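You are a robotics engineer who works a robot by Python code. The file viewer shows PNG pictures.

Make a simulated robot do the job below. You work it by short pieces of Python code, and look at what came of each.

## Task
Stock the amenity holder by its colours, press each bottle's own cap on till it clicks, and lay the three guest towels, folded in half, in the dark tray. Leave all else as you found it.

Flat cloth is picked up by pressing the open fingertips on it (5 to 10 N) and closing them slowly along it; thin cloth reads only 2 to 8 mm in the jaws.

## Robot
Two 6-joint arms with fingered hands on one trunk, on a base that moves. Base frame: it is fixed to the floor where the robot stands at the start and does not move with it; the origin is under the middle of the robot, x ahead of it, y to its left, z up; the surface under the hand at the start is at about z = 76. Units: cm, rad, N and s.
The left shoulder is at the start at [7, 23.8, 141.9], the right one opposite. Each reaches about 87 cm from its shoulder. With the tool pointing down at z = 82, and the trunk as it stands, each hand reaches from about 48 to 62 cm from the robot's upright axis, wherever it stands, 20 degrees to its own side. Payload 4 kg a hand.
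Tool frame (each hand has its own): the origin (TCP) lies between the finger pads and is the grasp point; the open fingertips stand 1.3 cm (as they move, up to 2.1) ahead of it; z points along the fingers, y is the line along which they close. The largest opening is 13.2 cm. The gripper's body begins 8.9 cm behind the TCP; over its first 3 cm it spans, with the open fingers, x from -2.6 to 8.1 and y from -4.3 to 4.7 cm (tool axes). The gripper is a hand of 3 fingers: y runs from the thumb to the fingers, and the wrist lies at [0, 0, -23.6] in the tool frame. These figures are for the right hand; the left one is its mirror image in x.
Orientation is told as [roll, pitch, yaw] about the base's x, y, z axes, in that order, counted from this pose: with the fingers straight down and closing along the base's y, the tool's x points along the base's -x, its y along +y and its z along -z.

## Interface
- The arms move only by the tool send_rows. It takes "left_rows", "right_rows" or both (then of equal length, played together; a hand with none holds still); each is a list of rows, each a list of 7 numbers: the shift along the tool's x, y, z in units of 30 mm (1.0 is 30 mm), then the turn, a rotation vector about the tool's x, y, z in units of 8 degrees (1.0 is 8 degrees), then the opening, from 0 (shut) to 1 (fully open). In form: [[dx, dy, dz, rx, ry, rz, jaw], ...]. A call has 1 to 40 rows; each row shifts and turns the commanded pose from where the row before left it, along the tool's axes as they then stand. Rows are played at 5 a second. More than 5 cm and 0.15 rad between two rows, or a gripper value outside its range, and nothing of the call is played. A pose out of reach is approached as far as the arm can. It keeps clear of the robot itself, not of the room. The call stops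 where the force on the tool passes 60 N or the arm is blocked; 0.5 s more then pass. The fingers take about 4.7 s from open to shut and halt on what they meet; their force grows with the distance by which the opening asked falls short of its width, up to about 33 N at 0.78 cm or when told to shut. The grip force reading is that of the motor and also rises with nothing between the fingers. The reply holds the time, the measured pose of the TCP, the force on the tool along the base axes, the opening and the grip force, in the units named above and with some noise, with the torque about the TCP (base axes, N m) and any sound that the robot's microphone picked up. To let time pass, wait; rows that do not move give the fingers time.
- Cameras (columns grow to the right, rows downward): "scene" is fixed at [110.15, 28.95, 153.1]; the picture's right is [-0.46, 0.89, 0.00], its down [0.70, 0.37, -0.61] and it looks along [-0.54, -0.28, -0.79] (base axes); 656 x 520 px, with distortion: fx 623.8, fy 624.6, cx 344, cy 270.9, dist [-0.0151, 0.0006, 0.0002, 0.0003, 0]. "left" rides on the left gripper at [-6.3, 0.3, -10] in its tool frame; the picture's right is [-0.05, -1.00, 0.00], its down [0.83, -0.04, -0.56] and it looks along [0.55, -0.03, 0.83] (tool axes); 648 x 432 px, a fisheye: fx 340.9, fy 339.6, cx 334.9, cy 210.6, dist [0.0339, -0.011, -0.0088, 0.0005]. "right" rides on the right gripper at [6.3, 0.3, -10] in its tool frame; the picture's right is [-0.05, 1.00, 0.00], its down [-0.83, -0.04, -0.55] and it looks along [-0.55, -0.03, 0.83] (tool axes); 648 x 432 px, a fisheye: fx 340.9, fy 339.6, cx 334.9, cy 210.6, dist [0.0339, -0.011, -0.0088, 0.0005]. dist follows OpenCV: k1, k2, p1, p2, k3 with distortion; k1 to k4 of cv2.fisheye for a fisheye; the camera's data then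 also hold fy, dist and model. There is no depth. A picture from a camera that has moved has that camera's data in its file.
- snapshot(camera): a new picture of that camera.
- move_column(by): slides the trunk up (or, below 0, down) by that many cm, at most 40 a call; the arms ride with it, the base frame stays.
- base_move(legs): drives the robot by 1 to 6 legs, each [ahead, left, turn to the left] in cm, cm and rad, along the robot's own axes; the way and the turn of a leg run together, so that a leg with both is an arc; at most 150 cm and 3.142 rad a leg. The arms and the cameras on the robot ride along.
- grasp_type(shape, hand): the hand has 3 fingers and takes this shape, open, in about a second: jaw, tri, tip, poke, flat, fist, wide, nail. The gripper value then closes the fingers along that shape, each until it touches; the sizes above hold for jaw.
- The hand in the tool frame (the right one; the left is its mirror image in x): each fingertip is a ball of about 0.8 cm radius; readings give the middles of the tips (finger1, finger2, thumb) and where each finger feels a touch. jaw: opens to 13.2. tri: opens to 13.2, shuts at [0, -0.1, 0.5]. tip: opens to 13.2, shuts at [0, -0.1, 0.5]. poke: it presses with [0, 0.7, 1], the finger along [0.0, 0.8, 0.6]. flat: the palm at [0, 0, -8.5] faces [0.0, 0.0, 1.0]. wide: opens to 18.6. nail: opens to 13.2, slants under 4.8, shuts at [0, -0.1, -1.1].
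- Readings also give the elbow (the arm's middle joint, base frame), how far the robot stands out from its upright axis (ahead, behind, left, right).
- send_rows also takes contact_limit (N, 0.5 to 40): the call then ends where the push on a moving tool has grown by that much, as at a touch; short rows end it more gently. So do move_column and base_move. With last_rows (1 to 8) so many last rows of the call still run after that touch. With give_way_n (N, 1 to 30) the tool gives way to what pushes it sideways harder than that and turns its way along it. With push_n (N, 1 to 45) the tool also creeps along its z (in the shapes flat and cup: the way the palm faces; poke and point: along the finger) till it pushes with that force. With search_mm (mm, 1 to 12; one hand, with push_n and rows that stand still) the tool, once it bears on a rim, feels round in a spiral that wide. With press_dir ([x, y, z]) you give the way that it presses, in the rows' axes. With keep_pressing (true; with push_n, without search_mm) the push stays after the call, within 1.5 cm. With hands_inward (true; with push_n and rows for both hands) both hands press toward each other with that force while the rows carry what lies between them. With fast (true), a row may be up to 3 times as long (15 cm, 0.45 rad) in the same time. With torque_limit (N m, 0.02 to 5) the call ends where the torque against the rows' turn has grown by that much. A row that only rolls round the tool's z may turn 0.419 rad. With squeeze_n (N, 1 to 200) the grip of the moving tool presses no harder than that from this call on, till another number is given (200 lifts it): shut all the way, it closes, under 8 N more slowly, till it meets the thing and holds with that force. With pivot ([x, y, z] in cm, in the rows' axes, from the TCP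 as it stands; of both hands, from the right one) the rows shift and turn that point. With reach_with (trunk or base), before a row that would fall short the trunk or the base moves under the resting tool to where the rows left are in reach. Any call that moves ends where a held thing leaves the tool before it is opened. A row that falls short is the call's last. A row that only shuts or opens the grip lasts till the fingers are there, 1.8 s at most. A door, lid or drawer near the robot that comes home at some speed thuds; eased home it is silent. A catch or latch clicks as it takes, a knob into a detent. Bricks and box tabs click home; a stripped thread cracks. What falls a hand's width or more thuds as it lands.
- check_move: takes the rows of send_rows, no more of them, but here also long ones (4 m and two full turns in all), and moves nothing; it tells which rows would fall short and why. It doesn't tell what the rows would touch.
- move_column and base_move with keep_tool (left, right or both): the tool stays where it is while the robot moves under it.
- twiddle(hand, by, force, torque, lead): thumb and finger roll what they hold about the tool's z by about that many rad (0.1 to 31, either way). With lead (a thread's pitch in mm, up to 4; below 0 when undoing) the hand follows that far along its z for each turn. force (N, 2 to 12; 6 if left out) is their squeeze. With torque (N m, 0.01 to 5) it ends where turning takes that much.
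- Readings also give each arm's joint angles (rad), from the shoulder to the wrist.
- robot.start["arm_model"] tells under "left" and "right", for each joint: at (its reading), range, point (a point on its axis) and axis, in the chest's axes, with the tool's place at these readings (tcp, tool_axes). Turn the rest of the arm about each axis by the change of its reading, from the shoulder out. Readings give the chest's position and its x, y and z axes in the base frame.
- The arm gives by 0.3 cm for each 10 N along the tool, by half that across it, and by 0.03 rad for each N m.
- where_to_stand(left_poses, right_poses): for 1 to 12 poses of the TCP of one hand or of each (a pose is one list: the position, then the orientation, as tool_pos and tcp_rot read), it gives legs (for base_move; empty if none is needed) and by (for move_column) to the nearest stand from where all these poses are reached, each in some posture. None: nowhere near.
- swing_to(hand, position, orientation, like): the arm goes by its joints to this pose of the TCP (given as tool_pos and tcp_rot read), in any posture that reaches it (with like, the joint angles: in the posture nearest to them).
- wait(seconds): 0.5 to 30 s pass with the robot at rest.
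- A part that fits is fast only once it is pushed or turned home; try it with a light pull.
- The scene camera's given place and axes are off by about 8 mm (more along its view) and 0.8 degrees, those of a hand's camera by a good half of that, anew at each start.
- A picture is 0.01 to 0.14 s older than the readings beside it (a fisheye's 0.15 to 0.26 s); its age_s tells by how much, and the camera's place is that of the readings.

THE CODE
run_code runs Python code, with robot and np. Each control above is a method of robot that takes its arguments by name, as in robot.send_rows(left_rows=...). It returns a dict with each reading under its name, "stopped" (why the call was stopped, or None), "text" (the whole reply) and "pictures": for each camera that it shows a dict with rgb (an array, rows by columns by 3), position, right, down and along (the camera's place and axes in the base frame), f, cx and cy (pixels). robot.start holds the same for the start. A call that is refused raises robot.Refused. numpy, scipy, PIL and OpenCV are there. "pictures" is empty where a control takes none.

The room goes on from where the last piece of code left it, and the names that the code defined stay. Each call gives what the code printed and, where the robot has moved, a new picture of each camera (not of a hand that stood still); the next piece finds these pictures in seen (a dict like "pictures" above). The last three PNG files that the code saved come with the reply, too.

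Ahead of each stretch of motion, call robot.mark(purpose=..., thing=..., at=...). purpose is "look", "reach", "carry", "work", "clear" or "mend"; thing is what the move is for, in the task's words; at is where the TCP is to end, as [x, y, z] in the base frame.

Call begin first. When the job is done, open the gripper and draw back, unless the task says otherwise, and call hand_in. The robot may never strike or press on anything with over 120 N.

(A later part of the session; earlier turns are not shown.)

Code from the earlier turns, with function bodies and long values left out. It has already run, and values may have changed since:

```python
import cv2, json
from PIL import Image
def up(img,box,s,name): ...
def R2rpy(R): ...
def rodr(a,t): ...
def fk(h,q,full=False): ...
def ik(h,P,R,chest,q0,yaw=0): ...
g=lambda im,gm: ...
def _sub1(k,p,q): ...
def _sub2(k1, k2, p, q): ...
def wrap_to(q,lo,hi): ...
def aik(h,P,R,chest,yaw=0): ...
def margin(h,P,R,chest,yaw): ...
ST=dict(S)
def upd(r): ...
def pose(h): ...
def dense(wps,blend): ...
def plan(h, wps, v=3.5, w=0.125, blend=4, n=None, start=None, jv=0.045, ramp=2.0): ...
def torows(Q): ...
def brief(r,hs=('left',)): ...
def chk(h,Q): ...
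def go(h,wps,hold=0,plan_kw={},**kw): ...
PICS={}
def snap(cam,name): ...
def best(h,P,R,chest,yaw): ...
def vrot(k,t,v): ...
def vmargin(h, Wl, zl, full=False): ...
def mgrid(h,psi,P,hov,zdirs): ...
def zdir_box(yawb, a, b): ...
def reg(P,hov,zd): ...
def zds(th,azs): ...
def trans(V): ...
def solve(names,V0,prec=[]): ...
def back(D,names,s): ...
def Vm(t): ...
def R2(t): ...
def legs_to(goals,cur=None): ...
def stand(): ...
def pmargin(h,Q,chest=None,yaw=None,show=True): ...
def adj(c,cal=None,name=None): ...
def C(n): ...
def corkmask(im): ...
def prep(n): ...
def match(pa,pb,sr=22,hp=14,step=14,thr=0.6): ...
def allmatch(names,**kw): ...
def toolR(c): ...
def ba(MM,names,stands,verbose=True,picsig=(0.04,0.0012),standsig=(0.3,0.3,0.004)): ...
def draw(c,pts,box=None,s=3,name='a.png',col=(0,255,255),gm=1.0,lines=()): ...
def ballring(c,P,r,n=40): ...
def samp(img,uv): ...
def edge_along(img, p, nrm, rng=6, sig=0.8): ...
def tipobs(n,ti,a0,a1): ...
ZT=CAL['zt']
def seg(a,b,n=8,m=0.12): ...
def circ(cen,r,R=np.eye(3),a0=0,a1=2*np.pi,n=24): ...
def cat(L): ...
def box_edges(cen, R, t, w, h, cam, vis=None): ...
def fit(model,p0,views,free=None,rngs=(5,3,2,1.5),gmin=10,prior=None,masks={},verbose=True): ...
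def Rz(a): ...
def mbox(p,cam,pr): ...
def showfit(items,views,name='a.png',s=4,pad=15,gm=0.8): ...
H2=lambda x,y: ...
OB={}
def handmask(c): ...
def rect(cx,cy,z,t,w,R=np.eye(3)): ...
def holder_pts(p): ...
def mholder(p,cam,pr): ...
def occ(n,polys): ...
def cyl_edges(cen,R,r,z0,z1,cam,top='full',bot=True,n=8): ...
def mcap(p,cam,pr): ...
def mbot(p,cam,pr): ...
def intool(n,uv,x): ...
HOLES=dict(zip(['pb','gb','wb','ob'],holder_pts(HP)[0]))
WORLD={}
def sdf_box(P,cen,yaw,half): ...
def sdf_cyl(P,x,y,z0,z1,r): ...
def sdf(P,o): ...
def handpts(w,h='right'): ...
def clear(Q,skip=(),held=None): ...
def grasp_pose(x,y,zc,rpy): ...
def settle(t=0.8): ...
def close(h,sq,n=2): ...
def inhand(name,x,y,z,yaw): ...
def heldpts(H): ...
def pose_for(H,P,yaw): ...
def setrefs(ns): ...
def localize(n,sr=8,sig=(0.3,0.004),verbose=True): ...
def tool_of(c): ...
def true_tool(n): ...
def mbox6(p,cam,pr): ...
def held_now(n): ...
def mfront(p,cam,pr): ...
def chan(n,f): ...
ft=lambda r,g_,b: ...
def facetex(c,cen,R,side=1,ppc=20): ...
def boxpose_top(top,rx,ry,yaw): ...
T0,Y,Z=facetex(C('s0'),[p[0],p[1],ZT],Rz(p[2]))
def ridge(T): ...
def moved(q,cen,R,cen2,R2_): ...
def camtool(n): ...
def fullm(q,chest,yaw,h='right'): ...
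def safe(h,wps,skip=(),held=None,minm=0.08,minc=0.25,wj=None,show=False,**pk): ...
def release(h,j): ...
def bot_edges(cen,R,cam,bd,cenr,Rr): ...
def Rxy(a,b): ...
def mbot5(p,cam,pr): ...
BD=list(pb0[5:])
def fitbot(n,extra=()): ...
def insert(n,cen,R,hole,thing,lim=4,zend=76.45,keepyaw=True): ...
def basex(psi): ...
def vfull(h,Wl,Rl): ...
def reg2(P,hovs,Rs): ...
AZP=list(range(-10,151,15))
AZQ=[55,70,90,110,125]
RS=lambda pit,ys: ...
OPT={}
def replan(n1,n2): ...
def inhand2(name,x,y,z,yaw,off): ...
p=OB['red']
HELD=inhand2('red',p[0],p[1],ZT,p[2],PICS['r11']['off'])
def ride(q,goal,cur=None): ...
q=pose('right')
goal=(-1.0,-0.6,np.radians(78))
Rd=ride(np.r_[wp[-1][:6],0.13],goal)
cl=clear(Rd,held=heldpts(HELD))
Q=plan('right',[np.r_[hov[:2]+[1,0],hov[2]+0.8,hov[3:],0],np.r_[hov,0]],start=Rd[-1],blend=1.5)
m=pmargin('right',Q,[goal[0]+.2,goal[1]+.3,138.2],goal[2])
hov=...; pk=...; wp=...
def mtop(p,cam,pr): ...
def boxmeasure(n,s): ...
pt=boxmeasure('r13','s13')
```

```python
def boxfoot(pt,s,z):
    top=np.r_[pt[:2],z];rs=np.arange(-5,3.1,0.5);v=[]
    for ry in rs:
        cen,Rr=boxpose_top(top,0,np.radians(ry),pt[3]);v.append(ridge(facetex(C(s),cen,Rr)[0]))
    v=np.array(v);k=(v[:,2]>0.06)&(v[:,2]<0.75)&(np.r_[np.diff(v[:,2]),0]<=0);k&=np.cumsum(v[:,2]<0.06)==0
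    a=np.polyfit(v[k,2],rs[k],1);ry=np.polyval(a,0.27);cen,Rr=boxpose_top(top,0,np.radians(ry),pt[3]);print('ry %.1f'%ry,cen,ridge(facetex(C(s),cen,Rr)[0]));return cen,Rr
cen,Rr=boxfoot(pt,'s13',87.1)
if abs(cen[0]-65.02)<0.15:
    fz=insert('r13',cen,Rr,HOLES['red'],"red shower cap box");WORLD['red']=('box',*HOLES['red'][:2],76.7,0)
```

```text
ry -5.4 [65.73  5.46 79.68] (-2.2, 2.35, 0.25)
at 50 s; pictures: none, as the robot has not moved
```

```python
def boxscan(pt,s,z,rs=(-3,-2,-1,-.5,0,.5,1)):
    ims=[]
    for ry in rs:
        cen,Rr=boxpose_top(np.r_[pt[:2],z],0,np.radians(ry),pt[3]);T=facetex(C(s),cen,Rr)[0];ims.append(T)
        G=T[...,1:].mean(-1);row=G[:,np.abs(Y[0])<1.6].mean(1);col=G[(Z[:,0]>0.8)&(Z[:,0]<2.2)].mean(0)
        def pk(v,x,lo,hi):
            d=-np.gradient(np.gradient(cv2.GaussianBlur(v[None].astype(np.float32),(0,0),1.5)[0]));k=np.where((x>lo)&(x<hi))[0];return round(float(x[k[d[k].argmax()]]),2)
        print(ry,cen,pk(col,Y[0],-2.25,-1.6),pk(col,Y[0],1.6,2.35),pk(row,Z[:,0],0.0,1.1))
    im=np.hstack(ims).clip(0,255).astype(np.uint8);im=cv2.resize(g(im,0.6),None,fx=2,fy=2,interpolation=cv2.INTER_CUBIC)
    for i in range(len(ims)): cv2.rectangle(im,(int((i*112+14.9)*2),int(14.4*2)),(int((i*112+97.1)*2),int(152.6*2)),(255,255,0),1)
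    Image.fromarray(im).save('a.png')
boxscan(pt,'s13',87.1)
```

```text
-3 [65.42  5.46 79.66] -2.2 2.25 0.8
-2 [65.29  5.46 79.65] -2.2 2.2 0.65
-1 [65.16  5.46 79.65] -1.95 2.15 0.5
-0.5 [65.1   5.46 79.65] -1.95 2.15 0.4
0 [65.03  5.46 79.65] -2.0 2.1 0.3
0.5 [64.97  5.46 79.65] -2.05 2.1 0.2
1 [64.9   5.46 79.65] -2.05 2.05 0.1
at 50 s; pictures: a.png
```

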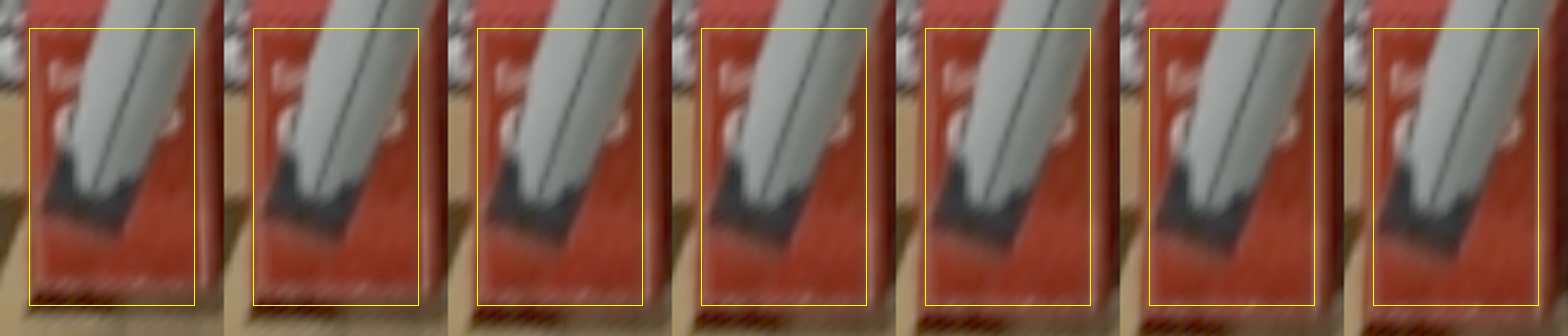

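```python
fz=insert('r13',np.array([65.01,5.49,79.65]),Rz(0.008),HOLES['red'],"red shower cap box");WORLD['red']=('box',*HOLES['red'][:2],76.7,0)
c0,y0=stand()
def options(k,zp,zq,pits,c0=None,y0=None,hp=4.,hq=3.4,yp=range(-30,151,10),yq=range(50,131,10)):
    if c0 is None: c0,y0=stand()
    hole=HOLES[k[0]+'b'];Rc=Rz(y0)
    def M(P,hovs,Rs): return np.min([vfull('right',(np.array(P)+[0,0,dz]-24.1*Rs[:,:,2]-c0)@Rc,Rc.T@Rs)[0] for dz in hovs],0)
    for pit in pits:
        a=M([OB[k][0],OB[k][1],zp],(0,hp),RS(pit,yp));b=M([hole[0],hole[1],zq],(0,hq),RS(pit,yq))
        print(k,'pit',pit,'pick',{y:round(float(m),2) for y,m in zip(yp,a) if m>0.08},'\n      place',{y:round(float(m),2) for y,m in zip(yq,b) if m>0.1})
options('pb',80.7,81.2,[-0.1,0,0.1,0.2]);options('wb',80.7,81.2,[-0.2,-0.1,0,0.1,0.2])
```

```text
right pos [64.65, 5.63, 82.2] rot [0.002, 0.353, 1.567] F [0.4, 0.2, 1.6] T [-0.09, 0.06, -0.01] w 1.39 gf 6.3
  t 52.7 stopped: stopped in row 8 (right hand): the force on the tool changed by as much as was asked; the commanded pose now lies on the row's line, as far along as the tool got | base [-1.13, -0.43, 1.368] chest [-0.78, -0.33, 138.23] | right joints allow a turn about the tool's z of: [4.887, -0.873] / stopped in row 8 (right hand): the force on the tool changed by as much as was asked; the commanded pose now lies on the row's line, as far along as the tool got
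foot z 76.76
pb pit -0.1 pick {-30: 0.24, -20: 0.23, -10: 0.21, 0: 0.21, 10: 0.2, 20: 0.2, 30: 0.2, 40: 0.21, 50: 0.22, 60: 0.2, 70: 0.17, 80: 0.14, 90: 0.1} 
      place {50: 0.24, 60: 0.24, 70: 0.24, 80: 0.24, 90: 0.25, 100: 0.26, 110: 0.27, 120: 0.29, 130: 0.14}
pb pit 0 pick {-30: 0.11, -20: 0.11, -10: 0.11, 0: 0.11, 10: 0.11, 20: 0.11, 30: 0.11, 40: 0.11, 50: 0.11, 60: 0.11, 70: 0.11, 80: 0.11, 90: 0.11, 140: 0.11, 150: 0.11} 
      place {50: 0.34, 60: 0.34, 70: 0.34, 80: 0.34, 90: 0.34, 100: 0.34, 110: 0.34, 120: 0.34, 130: 0.25}
pb pit 0.1 pick {90: 0.09, 100: 0.13, 150: 0.2} 
      place {50: 0.43, 60: 0.43, 70: 0.44, 80: 0.44, 90: 0.43, 100: 0.43, 110: 0.42, 120: 0.41, 130: 0.34}
pb pit 0.2 pick {100: 0.13, 110: 0.15} 
      place {50: 0.51, 60: 0.52, 70: 0.52, 80: 0.52, 90: 0.52, 100: 0.52, 110: 0.51, 120: 0.49, 130: 0.39}
wb pit -0.2 pick {130: 0.08} 
      place {50: 0.55, 60: 0.53, 70: 0.52, 80: 0.52, 90: 0.52, 100: 0.53, 110: 0.41, 120: 0.2}
wb pit -0.1 pick {} 
      place {50: 0.59, 60: 0.59, 70: 0.58, 80: 0.58, 90: 0.58, 100: 0.58, 110: 0.48, 120: 0.28}
wb pit 0 pick {} 
      place {50: 0.57, 60: 0.57, 70: 0.57, 80: 0.57, 90: 0.57, 100: 0.57, 110: 0.51, 120: 0.34, 130: 0.16}
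wb pit 0.1 pick {} 
      place {50: 0.38, 60: 0.39, 70: 0.41, 80: 0.43, 90: 0.46, 100: 0.49, 110: 0.52, 120: 0.37, 130: 0.22}
wb pit 0.2 pick {30: 0.09, 40: 0.14, 50: 0.19, 60: 0.17, 70: 0.09} 
      place {50: 0.17, 60: 0.19, 70: 0.23, 80: 0.28, 90: 0.33, 100: 0.39, 110: 0.45, 120: 0.39, 130: 0.25}
at 53 s; pictures: scene, right
```

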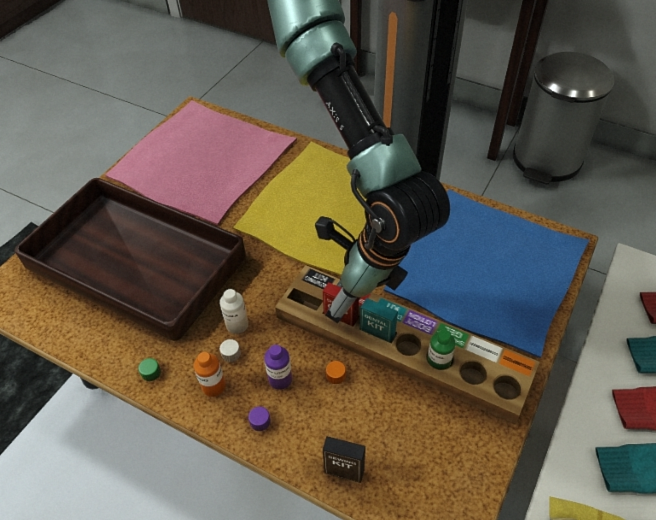

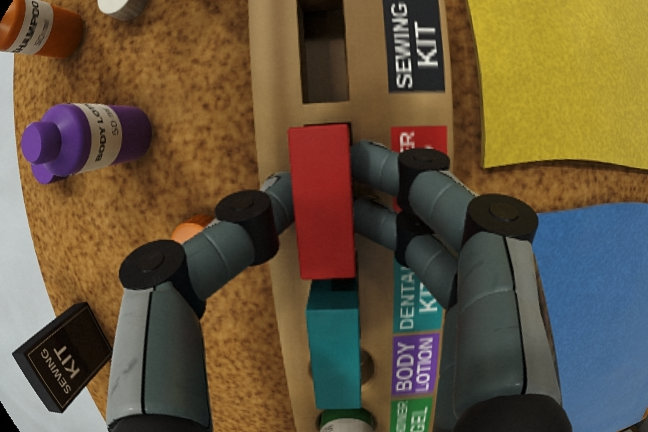

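```python
print(fit(mbot5,[76.68,2.23,ZT,0,0]+BD,['r13','r12','s13'],free=[0,1],rngs=(3,2,1.5)))
pp=fit(mbot5,[76.68,2.23,ZT,0,0]+BD,['r13','s13'],free=[0,1],rngs=(3,2,1.5));OB['pb'][:2]=pp[:2]
p=OB['pb'];G=grasp_pose(p[0],p[1],81.0,[0,-0.04,1.4]);q=pose('right')
up1=np.r_[q[:2]+[0.2,0],87.0,0,0.33,1.55,0.33]
wp=[up1,np.r_[G[:2],87.3,0,0.03,1.4,0.42],np.r_[G,0.37]];pk=dict(blend=[1.5,2.0])
if safe('right',wp,start=np.r_[q,0.28],show=True,**pk):
    robot.mark(purpose="clear",thing="red shower cap box",at=up1[:3].round(1).tolist())
    release('right',0.28)
    robot.mark(purpose="reach",thing="purple body lotion bottle",at=G[:3].round(1).tolist())
    go('right',wp,plan_kw=pk)
    settle();c=snap('right','r14');c['stand']=3;localize('r14');print(true_tool('r14')[0],G)
    if np.linalg.norm(true_tool('r14')[0][:2]-G[:2])<0.35: r=close('right',8,1)
```

```text
[76.674, 2.251, 76.25, 0.0, 0.0, 1.619, 6.102, 0.784, 7.956] n [61, 55, 63] med res 0.32
[76.67  2.25 76.25  0.    0.    1.62  6.1   0.78  7.96]
[76.694, 2.243, 76.25, 0.0, 0.0, 1.619, 6.102, 0.784, 7.956] n [61, 63] med res 0.34
 m [0.47 0.44 0.31 0.1  0.03 0.08 0.17 0.28 0.18 0.14] 
 roll [1.03 1.06 1.19 1.4  1.47 1.42 1.33 1.18 1.09 1.06] 
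 pitch [-0.42 -0.46 -0.58 -0.79 -0.89 -0.85 -0.71 -0.48 -0.34 -0.29] 
 d [55. 54. 53. 53. 55. 57. 59. 61. 62. 62.] 
 wp [1.34 1.33 1.26 1.03 0.88 0.86 0.91 0.96 0.97 0.97] 
 j7 [-2.  -2.  -1.9 -1.9 -2.  -2.2 -2.4 -2.5 -2.6 -2.6] 
 elbow z min 121.9
rows 9 margin 0.03 {'red': 0.81, 'pb': 0.85, 'holder': 1.6, 'teal': 2.29} every row is in reach NOT OK
at 53 s; pictures: scene
```

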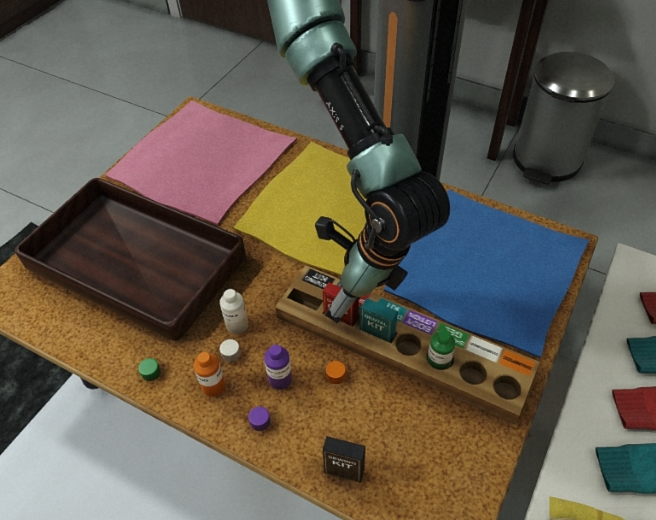

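```python
up1=np.r_[q[:2]+[0.2,0.2],86.8,0,0.35,1.55,0.33]
wp=[up1,np.r_[G[:2]+[0,0.3],86.8,0,0.16,1.42,0.42],np.r_[G,0.37]];pk=dict(blend=[1.5,2.0])
if safe('right',wp,start=np.r_[q,0.28],show=True,**pk):
    robot.mark(purpose="clear",thing="red shower cap box",at=up1[:3].round(1).tolist())
    release('right',0.28)
    robot.mark(purpose="reach",thing="purple body lotion bottle",at=G[:3].round(1).tolist())
    go('right',wp,plan_kw=pk)
    settle();c=snap('right','r14');c['stand']=3;localize('r14');print(true_tool('r14')[0],G)
    if np.linalg.norm(true_tool('r14')[0][:2]-G[:2])<0.35: r=close('right',8,1)
```

```text
m [0.47 0.44 0.33 0.21 0.21 0.24 0.29 0.24 0.17 0.14] 
 roll [1.03 1.06 1.17 1.29 1.29 1.26 1.21 1.14 1.08 1.06] 
 pitch [-0.42 -0.45 -0.54 -0.64 -0.63 -0.56 -0.43 -0.35 -0.31 -0.29] 
 d [55. 54. 53. 53. 55. 57. 60. 61. 62. 62.] 
 wp [1.34 1.33 1.3  1.18 1.13 1.13 1.14 1.06 0.99 0.97] 
 j7 [-2.  -2.  -1.9 -1.9 -2.  -2.2 -2.3 -2.4 -2.6 -2.6] 
 elbow z min 121.9
rows 9 margin 0.14 {'red': 0.69, 'pb': 0.85, 'holder': 1.6, 'teal': 2.09} every row is in reach OK
right pos [64.65, 5.64, 82.13] rot [0.002, 0.351, 1.567] F [0.2, 0.1, -0.2] T [-0.04, 0.04, 0.0] w 3.52 gf 0.1
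  t 53.8 stopped: None | base [-1.13, -0.43, 1.368] chest [-0.75, -0.32, 138.23] | right joints allow a turn about the tool's z of: [4.887, -0.873]
right pos [76.73, 2.2, 81.52] rot [-0.002, -0.038, 1.4] F [0.0, 0.0, -0.2] T [-0.01, 0.0, 0.01] w 4.86 gf 0.1
  t 56.1 stopped: None | base [-1.13, -0.43, 1.368] chest [-0.72, -0.34, 138.23] | right joints allow a turn about the tool's z of: [5.585, -0.349]
r14 loc n 262 cam [0.01 0.17 0.04] [-0.    0.2   0.08] tcp off [-0.03  0.17  0.03] rms 0.018
[76.69  2.37 81.58] [76.69  2.22 81.47  0.   -0.04  1.4 ]
right pos [76.7, 2.21, 81.5] rot [-0.002, -0.037, 1.4] F [0.2, 0.0, -0.5] T [-0.01, 0.03, 0.01] w 2.57 gf 7.5
  t 57.8 stopped: None | base [-1.13, -0.43, 1.368] chest [-0.71, -0.34, 138.23] | right joints allow a turn about the tool's z of: [5.585, -0.349]
{'right_fingertips': [[1.23, 2.15, 0.53], [-1.23, 2.01, 0.49], [-0.03, -2.19, 0.42]], 'right_touch': [[0.83, 1.51, 0.53], [-0.91, 1.43, 0.47], [0.04, -1.51, 0.39]]}
at 58 s; pictures: scene, right
```

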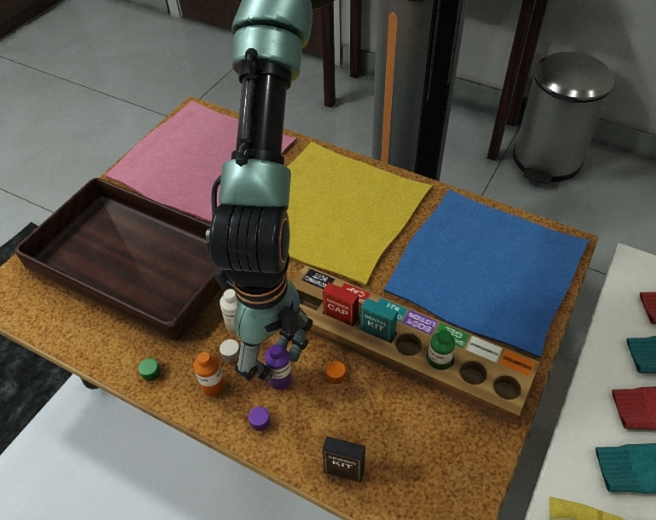

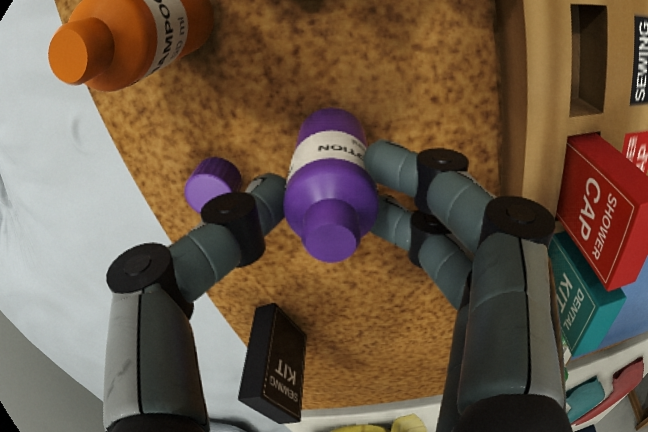

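```python
def regrip_measure(n,k,yaw,st):
    global HELD
    settle();c=snap('right',n);c['stand']=st;localize(n);p=OB[k]
    HELD=inhand2(k,p[0],p[1],ZT,yaw,c['off']);pf=fitbot(n);tp,R=true_tool(n)
    HELD=dict(name=k,p=R.T@(pf[:3]-tp),R=R.T@Rxy(*pf[3:5])@Rz(yaw));WORLD.pop(k,None)
regrip_measure('r15','pb',1.4,3)
hov=pose_for(HELD,HOLES['pb']+[-0.05,-0.1,0.7],1.55);q=pose('right');print(hov)
wp=[np.r_[q[:2]+[0,0.3],q[2]+4,q[3:],0],np.r_[72,15.5,86.4,hov[3:],0],np.r_[hov[:2]+[0.8,0],hov[2]+1.3,hov[3:],0],np.r_[hov,0]]
pk=dict(blend=[2,4,1],v=3.2)
if safe('right',wp,skip=['table'],held=heldpts(HELD),wj=2.7,show=True,**pk):
    robot.mark(purpose="carry",thing="purple body lotion bottle",at=hov[:3].round(1).tolist())
    go('right',wp,plan_kw=pk);settle();c=snap('right','r16');c['stand']=3;cs=snap('scene','s16');localize('r16')
    pf=fitbot('r16');print(HOLES['pb'])
```

```text
r15 loc n 208 cam [0.06 0.21 0.  ] [-0.04  0.12  0.11] tcp off [ 0.03  0.21 -0.01] rms 0.019
[76.798, 2.41, 76.092, 0.013, -0.016, 1.619, 6.102, 0.784, 7.956] n [51] med res 0.29
pred [76.68  2.25 76.29] fit [76.8   2.41 76.09] tilt deg [ 0.76 -0.94]
[64.78 16.09 85.06  0.01 -0.02  1.55]
 m [0.15 0.19 0.31 0.26 0.27 0.3  0.34 0.34 0.29 0.29 0.32] 
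 roll [1.06 1.09 1.19 1.24 1.23 1.2  1.16 1.16 1.21 1.21 1.18] 
 pitch [-0.3  -0.36 -0.52 -0.57 -0.51 -0.43 -0.35 -0.36 -0.47 -0.51 -0.5 ] 
 d [62. 62. 61. 59. 59. 58. 58. 56. 54. 53. 53.] 
 wp [0.97 0.96 0.92 0.91 0.94 1.   1.06 1.07 1.01 0.99 1.  ] 
 j7 [-2.6 -2.6 -2.5 -2.4 -2.4 -2.3 -2.3 -2.2 -2.  -2.  -2. ] 
 elbow z min 122.5
rows 10 margin 0.15 {'teal': 0.63, 'holder': 0.69, 'gb': 1.67, 'oc': 2.42} every row is in reach OK
right pos [64.72, 16.05, 85.17] rot [0.017, -0.031, 1.552] F [0.4, 0.2, -0.6] T [-0.04, 0.07, 0.01] w 2.53 gf 8.4
  t 60.4 stopped: None | base [-1.13, -0.43, 1.368] chest [-0.72, -0.32, 138.23] | right joints allow a turn about the tool's z of: [4.887, -1.047]
r16 loc n 191 cam [0.04 0.17 0.01] [-0.09  0.05  0.09] tcp off [0.02 0.15 0.  ] rms 0.019
[64.651, 16.093, 79.713, -0.008, 0.013, 1.619, 6.102, 0.784, 7.956] n [42] med res 0.36
pred [64.69 16.18 79.76] fit [64.65 16.09 79.71] tilt deg [-0.45  0.76]
[64.82 16.12 78.92]
at 60 s; pictures: scene, right, a.png
```

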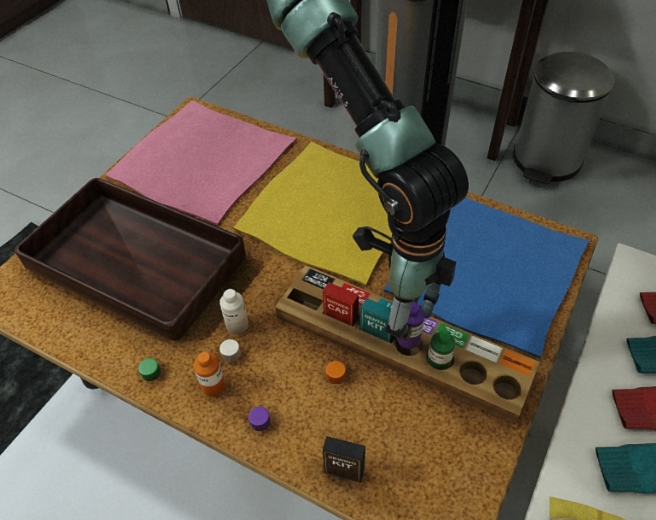

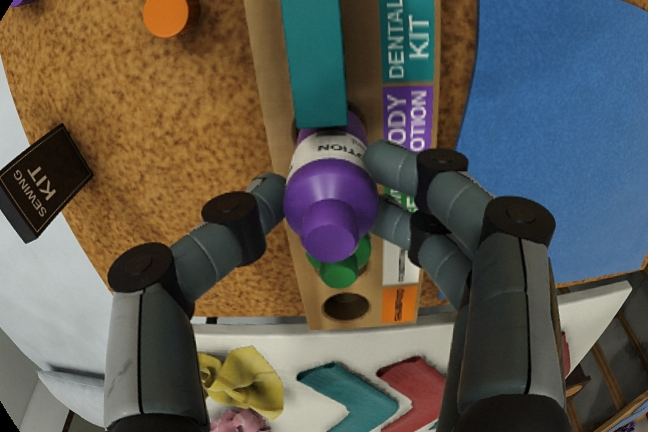

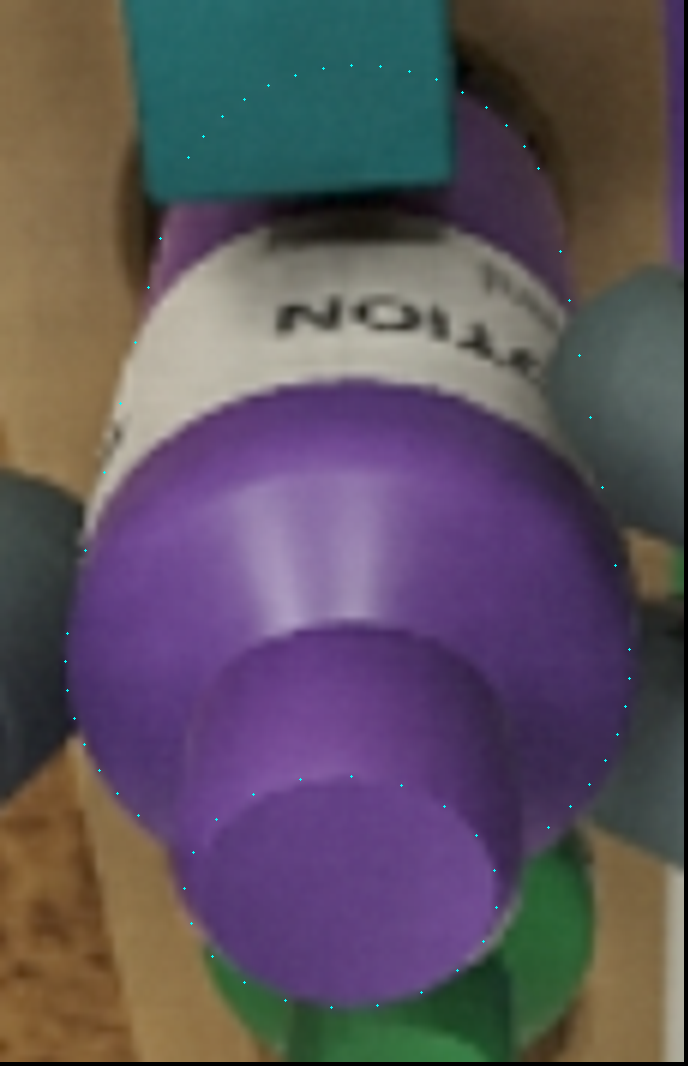

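```python
fz=insert('r16',np.array([64.67,16.07,79.85]),Rxy(-0.004,0.008),HOLES['pb'],"purple body lotion bottle");WORLD['pb']=('bot',*HOLES['pb'][:2],76.7,0)
OB['wb'][:2]=fit(mbot5,[71.94,-8.1,ZT,0,0]+BD,['s16','r0'],free=[0,1],rngs=(3,2,1.5))[:2]
OB['ob'][:2]=fit(mbot5,[81.86,-5.35,ZT,0,0]+BD,['s16','r13','r15'],free=[0,1],rngs=(3,2,1.5))[:2]
options('wb',81.0,81.5,[0.15,0.2,0.25,0.3],hp=5.3,yp=range(0,121,10))
```

```text
right pos [64.88, 16.11, 82.05] rot [0.007, -0.028, 1.552] F [0.4, -0.4, 0.6] T [0.02, 0.02, 0.0] w 2.55 gf 7.7
  t 62.7 stopped: stopped in row 8 (right hand): the force on the tool changed by as much as was asked; the commanded pose now lies on the row's line, as far along as the tool got | base [-1.13, -0.43, 1.368] chest [-0.73, -0.31, 138.23] | right joints allow a turn about the tool's z of: [4.887, -0.873] / stopped in row 8 (right hand): the force on the tool changed by as much as was asked; the commanded pose now lies on the row's line, as far along as the tool got
foot z 76.72
[71.956, -8.102, 76.25, 0.0, 0.0, 1.619, 6.102, 0.784, 7.956] n [62, 60] med res 0.29
[81.846, -5.32, 76.25, 0.0, 0.0, 1.619, 6.102, 0.784, 7.956] n [59, 52, 33] med res 0.50
wb pit 0.15 pick {} 
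      place {50: 0.29, 60: 0.31, 70: 0.34, 80: 0.38, 90: 0.42, 100: 0.46, 110: 0.49, 120: 0.39, 130: 0.24}
wb pit 0.2 pick {30: 0.11} 
      place {50: 0.19, 60: 0.21, 70: 0.25, 80: 0.3, 90: 0.35, 100: 0.41, 110: 0.45, 120: 0.4, 130: 0.26}
wb pit 0.25 pick {50: 0.14} 
      place {60: 0.11, 70: 0.16, 80: 0.21, 90: 0.28, 100: 0.35, 110: 0.41, 120: 0.4, 130: 0.27}
wb pit 0.3 pick {60: 0.16, 70: 0.1} 
      place {80: 0.12, 90: 0.2, 100: 0.29, 110: 0.38, 120: 0.4, 130: 0.28}
at 63 s; pictures: scene, right
```

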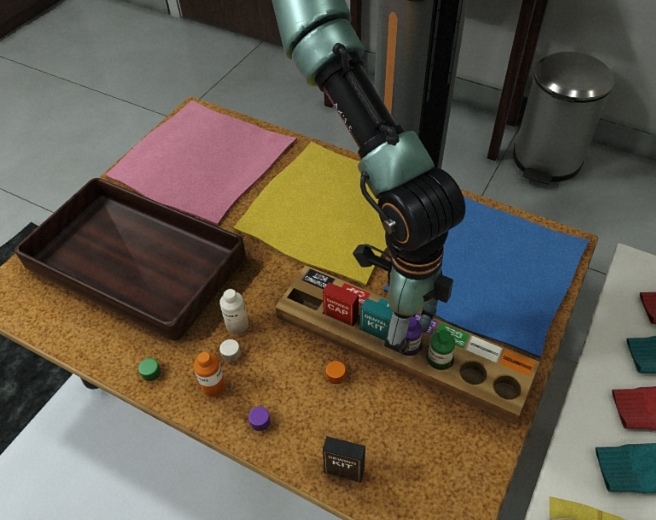

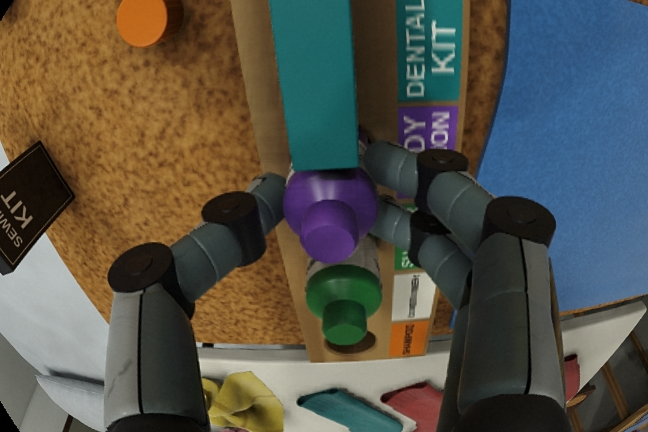

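```python
BYS=np.arange(-45.4,3,3.);CZS=np.arange(108.2,150,2.5);PSS=np.radians([48,54,60,66,72,78,84,90])
def mkopt(ks):
  for k in ks:
    OPT[k]=[]
    if k in('blk','red'):
        for pit in [-0.35,-0.2,0,0.2,0.35]:
            ma=reg2([OB[k][0],OB[k][1],81.3],(0,5),RS(pit,[np.degrees(OB[k][2])+90]));mb=reg2([*HOLES[k][:2],81.8],(0,3.5),RS(pit,[90]))
            OPT[k].append((pit,abs(pit)*0.7,ma[...,0]>0.10,mb[...,0]>0.15,ma,mb))
        continue
    cap=k[1]=='c';hole=HOLES[k[0]+'b']
    for pit in [0,0.1,-0.1,0.2,-0.2]:
        ma=reg2([OB[k][0],OB[k][1],77.3 if cap else 81],(0,5.5),RS(pit,AZP));mb=reg2([hole[0],hole[1],84.3 if cap else 81.5],(0,3.5),RS(pit,AZQ))
        OPT[k].append((pit,abs(pit)*(4 if cap else 2),ma.max(-1)>0.15,mb.max(-1)>0.18,ma,mb))
mkopt(['blk','wb','ob','gc','pc','wc','oc'])
pg,bg=np.meshgrid(PSS,BYS,indexing='ij');pg=pg.ravel();bg=bg.ravel()
Cb=np.abs(bg[:,None]-bg[None])/40+np.abs(pg[:,None]-pg[None])*1.5;Cb=np.where(Cb>0,Cb+1,0)
replan(['blk','wb','ob'],['gc','pc','wc','oc'])
c0,y0=stand();p=OB['blk']
for cz in [110,113,116,119,122,125]:
    print(cz,[[round(float(fullm(grasp_pose(p[0],p[1],81.3+dz,[0,pit,p[2]+np.pi/2]),[c0[0],c0[1],cz],y0)),2) for dz in(0,5,9)] for pit in(-0.15,0,0.15)])
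```

```text
7.928318530717958
wb lean 0.1 pick (78,0,143) m0.18 az95  place (78,0,143) m0.23 az110
blk lean 0 pick (78,0,113) m0.10 az-10  place (60,-9,113) m0.22 az55
ob lean -0.2 pick (60,-9,113) m0.35 az35  place (60,-9,113) m0.27 az55
gc lean -0.2 pick (60,-9,113) m0.22 az5  place (66,0,113) m0.26 az90
pc lean -0.1 pick (66,0,113) m0.19 az5  place (66,0,128) m0.40 az110
wc lean 0 pick (66,0,128) m0.17 az5  place (66,0,128) m0.21 az55
oc lean 0 pick (66,0,128) m0.38 az5  place (66,0,128) m0.24 az55
110 [[0.14, 0.11, 0.12], [0.15, 0.15, 0.09], [0.13, 0.11, 0.05]]
113 [[0.11, 0.13, 0.11], [0.12, 0.16, 0.14], [0.1, 0.14, 0.1]]
116 [[0.06, 0.13, 0.12], [0.08, 0.14, 0.16], [0.06, 0.12, 0.13]]
119 [[-0.02, 0.09, 0.14], [0.02, 0.11, 0.15], [-0.0, 0.09, 0.13]]
122 [[-0.06, 0.04, 0.11], [-0.05, 0.06, 0.12], [-0.08, 0.04, 0.1]]
125 [[-0.14, -0.06, 0.06], [-0.13, -0.0, 0.08], [-0.16, -0.03, 0.06]]
at 63 s; pictures: none, as the robot has not moved
```

```python
c0,y0=stand();c1=c0+[0,0,5.0];options('wb',81.0,81.5,[0.05,0.1,0.15],c1,y0,hp=5.3,yp=range(50,131,10))
p=OB['wb'];G=grasp_pose(p[0],p[1],81.0,[0,0.1,1.62]);q=pose('right')
wp=[np.r_[G[:2]+[0,0.5],86.8,0,0.16,1.6,0.42],np.r_[G,0.37]];pk=dict(blend=2.0)
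Q=plan('right',wp,start=np.r_[q+[0,0,5,0,0,0],0.35],**pk);m=pmargin('right',Q,c1,y0);cl=clear(np.vstack([Q,np.r_[q,0.35]]));print(cl)
if m.min()>0.1 and min(cl.values())>0.3:
    robot.mark(purpose="clear",thing="purple body lotion bottle",at=(q[:3]+[0,0,5]).round(1).tolist())
    release('right',0.35);r=upd(robot.move_column(by=5))
    if safe('right',wp,**pk):
        robot.mark(purpose="reach",thing="white conditioner bottle",at=G[:3].round(1).tolist())
        go('right',wp,plan_kw=pk)
        settle();c=snap('right','r17');c['stand']=3;localize('r17');print(true_tool('r17')[0],G)
        if np.linalg.norm(true_tool('r17')[0][:2]-G[:2])<0.35: r=close('right',8,1)
```

```text
wb pit 0.05 pick {50: 0.1, 60: 0.12, 70: 0.13, 80: 0.15, 90: 0.17, 130: 0.12} 
      place {50: 0.2, 60: 0.21, 70: 0.22, 80: 0.23, 90: 0.24, 100: 0.26, 110: 0.27, 120: 0.25}
wb pit 0.1 pick {70: 0.11, 80: 0.14, 90: 0.18, 100: 0.11} 
      place {50: 0.11, 60: 0.12, 70: 0.14, 80: 0.16, 90: 0.19, 100: 0.22, 110: 0.25, 120: 0.28, 130: 0.12}
wb pit 0.15 pick {70: 0.08, 80: 0.13, 90: 0.18, 100: 0.19} 
      place {90: 0.13, 100: 0.17, 110: 0.22, 120: 0.26, 130: 0.15}
 m [0.46 0.45 0.4  0.35 0.31 0.28 0.26 0.26 0.27 0.39 0.24 0.19] 
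 roll [1.04 1.05 1.1  1.15 1.19 1.22 1.24 1.24 1.23 1.11 1.02 0.99] 
 pitch [-0.38 -0.41 -0.48 -0.57 -0.66 -0.74 -0.81 -0.85 -0.87 -0.73 -0.57 -0.52] 
 d [54. 54. 54. 55. 55. 56. 56. 57. 58. 60. 61. 62.] 
 wp [1.04 1.03 0.98 0.93 0.87 0.83 0.79 0.77 0.77 0.82 0.84 0.85] 
 j7 [-2.  -2.  -2.1 -2.1 -2.2 -2.2 -2.3 -2.4 -2.5 -2.6 -2.7 -2.8] 
 elbow z min 126.4
{'pb': 0.77, 'wb': 0.85, 'red': 1.41, 'teal': 1.58, 'holder': 1.81, 'gb': 2.23, 'wc': 2.29}
right pos [64.84, 16.1, 82.02] rot [0.007, -0.028, 1.552] F [0.5, 0.1, -0.2] T [-0.02, 0.08, 0.01] w 4.55 gf 0.0
  t 63.9 stopped: None | base [-1.13, -0.43, 1.368] chest [-0.75, -0.31, 138.23] | right joints allow a turn about the tool's z of: [4.887, -0.873]
rows 11 margin 0.19 {'wb': 0.85, 'red': 1.34, 'teal': 1.44, 'pb': 1.8, 'wc': 2.29} every row is in reach OK
right pos [72.03, -8.11, 81.45] rot [-0.002, 0.098, 1.621] F [0.3, 0.1, -0.1] T [-0.04, 0.05, 0.01] w 4.82 gf 0.0
  t 67.9 stopped: None | base [-1.13, -0.42, 1.368] chest [-0.72, -0.39, 143.2] | right joints allow a turn about the tool's z of: [5.76, -0.175]
r17 loc n 281 cam [ 0.06  0.24 -0.02] [0.02 0.15 0.14] tcp off [ 0.02  0.24 -0.02] rms 0.035
[72.03 -7.86 81.45] [71.95 -8.05 81.47  0.    0.1   1.62]
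right pos [72.07, -8.11, 81.46] rot [-0.002, 0.098, 1.621] F [0.1, 0.0, -0.1] T [-0.01, 0.02, 0.01] w 2.42 gf 7.6
  t 69.5 stopped: None | base [-1.13, -0.43, 1.368] chest [-0.7, -0.37, 143.2] | right joints allow a turn about the tool's z of: [5.76, -0.175]
{'right_fingertips': [[1.18, 1.95, 0.47], [-1.16, 1.93, 0.48], [0.03, -2.3, 0.37]], 'right_touch': [[0.95, 1.35, 0.45], [-0.81, 1.24, 0.58], [0.03, -1.56, 0.42]]}
at 70 s; pictures: scene, right, left
```

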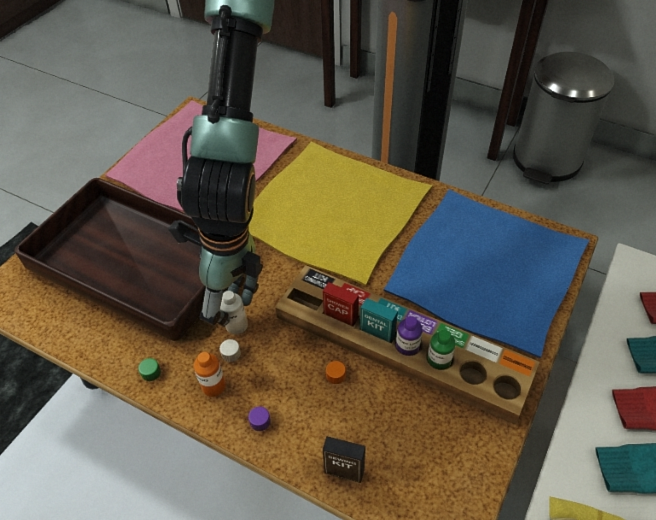

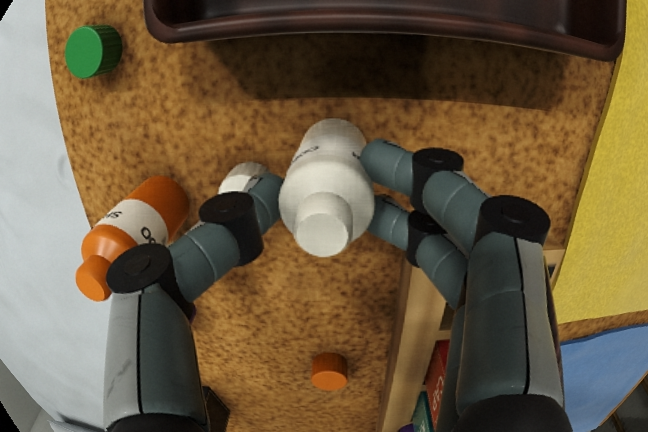

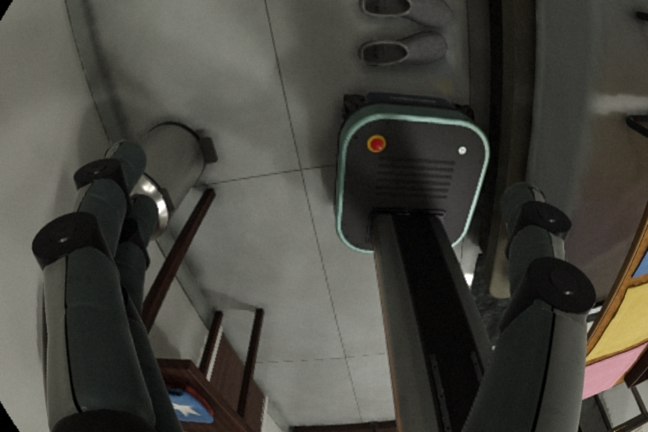

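```python
regrip_measure('r18','wb',1.62,3)
hov=pose_for(HELD,HOLES['wb']+[0,-0.1,0.6],1.8);q=pose('right');print(hov)
wp=[np.r_[q[:2]+[0,0.5],q[2]+4,q[3:],0],np.r_[71.3,10,86.6,q[3:],0],np.r_[69,25,86.6,hov[3:],0],np.r_[hov[:2]+[0.4,0],hov[2]+1.2,hov[3:],0],np.r_[hov,0]]
pk=dict(blend=[2,6,2.5,0.8],v=3.6)
if safe('right',wp,skip=['table'],held=heldpts(HELD),wj=2.7,show=True,**pk):
    robot.mark(purpose="carry",thing="white conditioner bottle",at=hov[:3].round(1).tolist())
    go('right',wp,plan_kw=pk);settle();c=snap('right','r19');c['stand']=3;cs=snap('scene','s19');localize('r19')
    pf=fitbot('r19');print(HOLES['wb'])
```

```text
r18 loc n 294 cam [0.07 0.21 0.  ] [-0.02  0.09  0.15] tcp off [0.04 0.21 0.  ] rms 0.038
[72.066, -8.058, 76.163, -0.003, 0.024, 1.619, 6.102, 0.784, 7.956] n [59] med res 0.29
pred [71.93 -8.08 76.26] fit [72.07 -8.06 76.16] tilt deg [-0.17  1.38]
[64.7  25.67 84.83 -0.03  0.09  1.8 ]
 m [0.18 0.24 0.38 0.34 0.35 0.38 0.42 0.47 0.49 0.46 0.41 0.34 0.38 0.49 0.46] 
 roll [0.99 1.02 1.12 1.16 1.15 1.12 1.08 1.03 0.98 0.92 0.85 0.79 0.74 0.71 0.7 ] 
 pitch [-0.52 -0.58 -0.75 -0.75 -0.66 -0.55 -0.42 -0.29 -0.17 -0.05  0.07  0.18  0.21  0.16  0.17] 
 d [62. 61. 60. 59. 58. 58. 58. 58. 59. 59. 60. 60. 60. 59. 59.] 
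 wp [0.84 0.83 0.79 0.8  0.87 0.94 1.03 1.11 1.18 1.24 1.28 1.3  1.33 1.34 1.33] 
 j7 [-2.8 -2.8 -2.7 -2.6 -2.5 -2.4 -2.4 -2.3 -2.4 -2.4 -2.4 -2.5 -2.4 -2.4 -2.4] 
 elbow z min 119.5
rows 14 margin 0.18 {'holder': 0.59, 'gb': 1.22, 'wc': 1.84, 'pb': 2.03} every row is in reach OK
right pos [64.58, 25.75, 84.82] rot [-0.026, 0.092, 1.799] F [0.2, 0.1, -1.1] T [-0.03, 0.04, 0.02] w 2.31 gf 8.2
  t 72.8 stopped: None | base [-1.13, -0.43, 1.368] chest [-0.71, -0.21, 143.2] | right joints allow a turn about the tool's z of: [5.236, -0.524]
r19 loc n 158 cam [-0.01  0.02  0.17] [-0.13  0.04 -0.02] tcp off [-0.02 -0.    0.16] rms 0.014
[64.662, 25.69, 79.699, 0.011, -0.005, 1.619, 6.102, 0.784, 7.956] n [58] med res 0.33
pred [64.65 25.65 79.7 ] fit [64.66 25.69 79.7 ] tilt deg [ 0.62 -0.29]
[64.83 25.65 78.92]
at 73 s; pictures: scene, right, a.png
```

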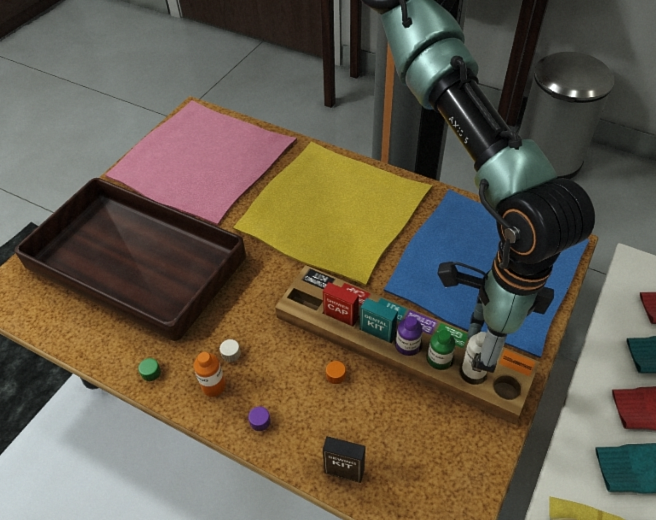

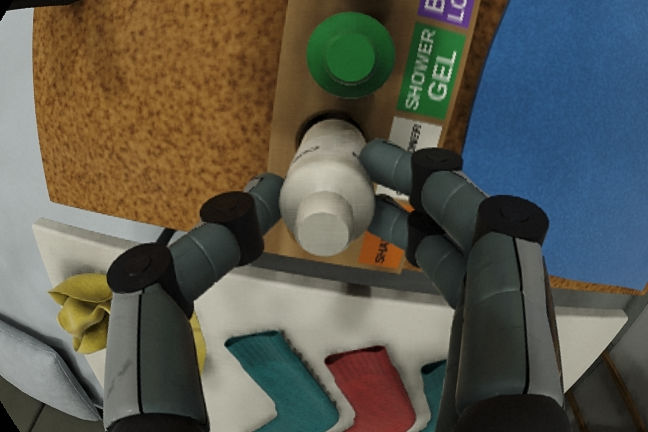

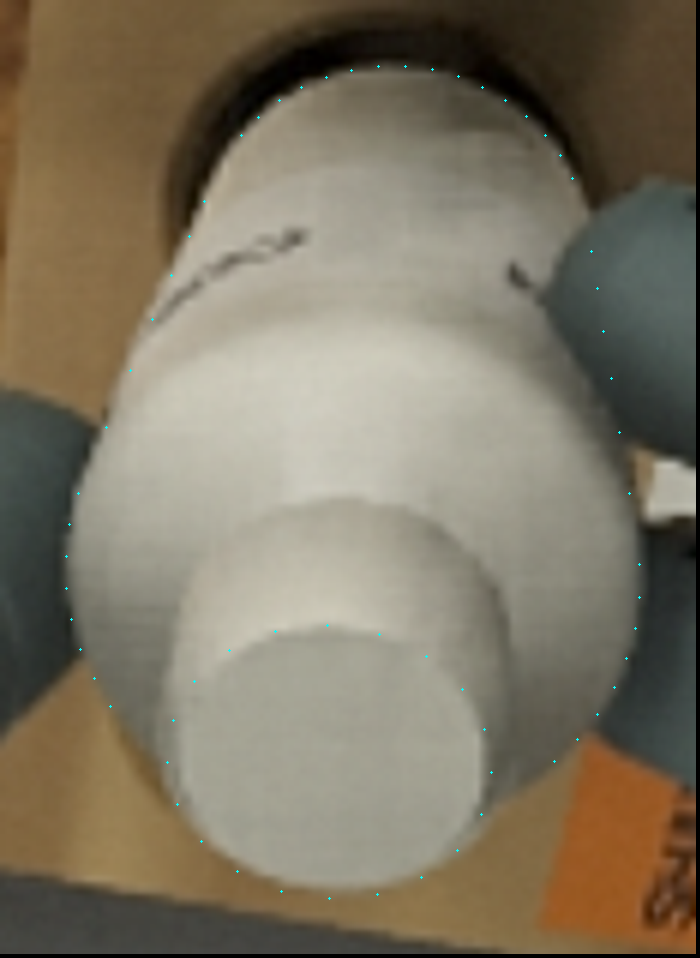

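```python
fz=insert('r19',np.array([64.66,25.66,79.78]),Rxy(0.008,-0.005),HOLES['wb'],"white conditioner bottle");WORLD['wb']=('bot',*HOLES['wb'][:2],76.7,0)
c0,y0=stand()
for via in [(72,25.5,88),(71,26,88),(73,24,89),(72,27,89)]:
    print(via,[round(float(fullm(np.r_[via,0,0.05,1.75],[c0[0],c0[1],cz],y0)),2) for cz in (143.2,135,128,121,114)])
```

```text
right pos [64.83, 25.84, 82.03] rot [-0.017, 0.094, 1.801] F [0.2, 0.3, 0.4] T [-0.03, 0.04, 0.01] w 2.33 gf 8.1
  t 75.0 stopped: stopped in row 8 (right hand): the force on the tool changed by as much as was asked; the commanded pose now lies on the row's line, as far along as the tool got | base [-1.13, -0.43, 1.368] chest [-0.76, -0.22, 143.2] | right joints allow a turn about the tool's z of: [5.411, -0.524] / stopped in row 8 (right hand): the force on the tool changed by as much as was asked; the commanded pose now lies on the row's line, as far along as the tool got
foot z 76.97
(72, 25.5, 88) [0.09, 0.47, 0.41, 0.28, 0.18]
(71, 26, 88) [0.15, 0.51, 0.4, 0.28, 0.18]
(73, 24, 89) [0.13, 0.48, 0.35, 0.19, 0.06]
(72, 27, 89) [0.08, 0.44, 0.36, 0.25, 0.1]
at 75 s; pictures: scene, right
```

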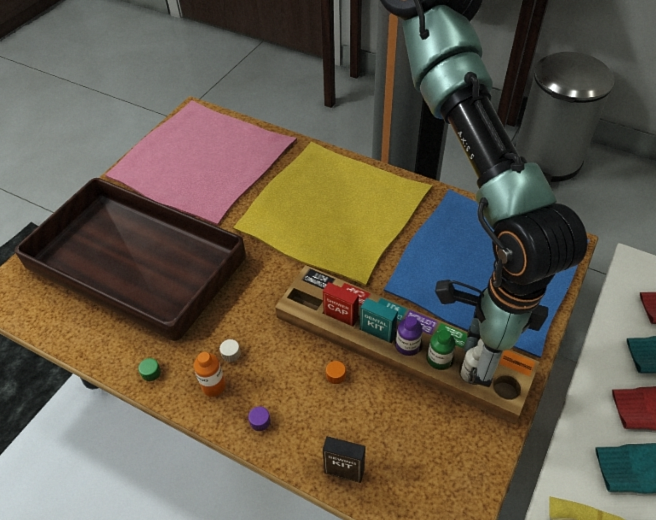

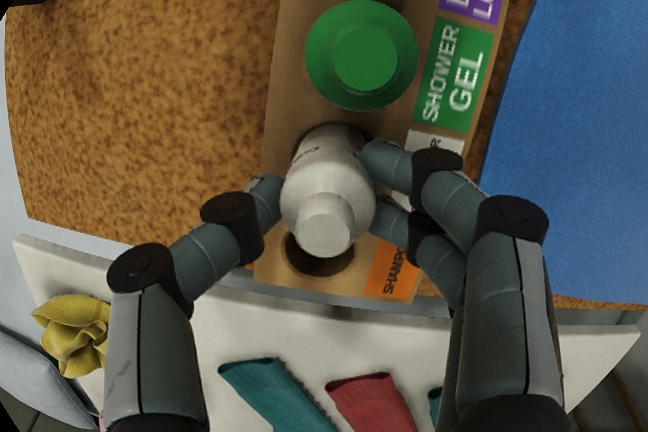

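```python
q=pose('right');up1=np.r_[q[:2],87.2,0,0.08,1.8,0.37]
wp=[up1,[70.8,25.3,88,0,0.05,1.78,0.37]];pk=dict(blend=1.5)
if safe('right',wp,start=np.r_[q,0.35],**pk):
    robot.mark(purpose="clear",thing="white conditioner bottle",at=[70.8,25.3,88])
    release('right',0.35);go('right',wp,plan_kw=pk)
    p=OB['blk'];G=grasp_pose(p[0],p[1],81.4,[0,0,p[2]+np.pi/2])
    robot.mark(purpose="reach",thing="black sewing kit",at=G[:3].round(1).tolist())
    r=upd(robot.move_column(by=-29.5,keep_tool='right'));brief(r,('right','left'))
    wp=[np.r_[G[:2]+[-0.1,0],87.2,G[3:],0.33],np.r_[G,0.27]];pk=dict(blend=2)
    if safe('right',wp,show=True,**pk):
        go('right',wp,plan_kw=pk)
        settle();c=snap('right','r20');c['stand']=3;localize('r20');print(true_tool('r20')[0],G)
```

```text
rows 6 margin 0.20 {'wb': 0.76, 'holder': 1.65, 'gb': 1.68} every row is in reach OK
right pos [64.83, 25.79, 81.99] rot [-0.017, 0.094, 1.801] F [0.1, -0.1, -0.3] T [0.0, 0.03, 0.01] w 4.49 gf 0.0
  t 76.1 stopped: None | base [-1.13, -0.43, 1.368] chest [-0.75, -0.23, 143.2] | right joints allow a turn about the tool's z of: [5.411, -0.524]
right pos [70.76, 25.28, 88.0] rot [-0.004, 0.054, 1.782] F [0.6, -0.1, -0.5] T [0.01, 0.11, 0.01] w 4.66 gf 0.2
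  t 78.0 stopped: None | base [-1.13, -0.43, 1.368] chest [-0.73, -0.25, 143.2] | right joints allow a turn about the tool's z of: [5.411, -0.349]
right pos [70.77, 25.37, 88.12] rot [-0.004, 0.054, 1.782] F [0.3, 0.0, 0.2] T [-0.01, 0.06, 0.01] w 4.66 gf 0.1
left pos [-16.84, 45.02, 67.52] rot [0.0, 0.002, 1.368] F [-0.3, 0.0, 0.0] T [0.0, -0.05, 0.01] w 13.2 gf 0.0
  t 82.8 stopped: None | base [-1.13, -0.43, 1.368] chest [-0.75, -0.3, 113.76] | 
 m [ 0.1   0.07 -0.03 -0.07  0.06  0.16  0.16  0.13  0.11] 
 roll [1.4  1.43 1.53 1.57 1.44 1.34 1.26 1.23 1.22] 
 pitch [ 0.14  0.11 -0.01 -0.08  0.13  0.36  0.54  0.53  0.53] 
 d [53. 53. 54. 56. 58. 60. 62. 62. 62.] 
 wp [1.72 1.69 1.58 1.52 1.63 1.7  1.69 1.64 1.62] 
 j7 [-2.2 -2.2 -2.3  nan -2.5 -2.7 -2.8 -2.9 -2.9] 
 elbow z min 105.8
rows 8 margin -0.07 {'blk': 0.9} right hand would fall short: row 2, 3 (row 2: the arm can't take that pose from this posture; short by 1.6 cm and 0.0 rad; another posture of the arm reaches the last pose; with reach_with the robot looks for a place from which the rows are in reach) NOT OK
at 83 s; pictures: scene, right, left
```

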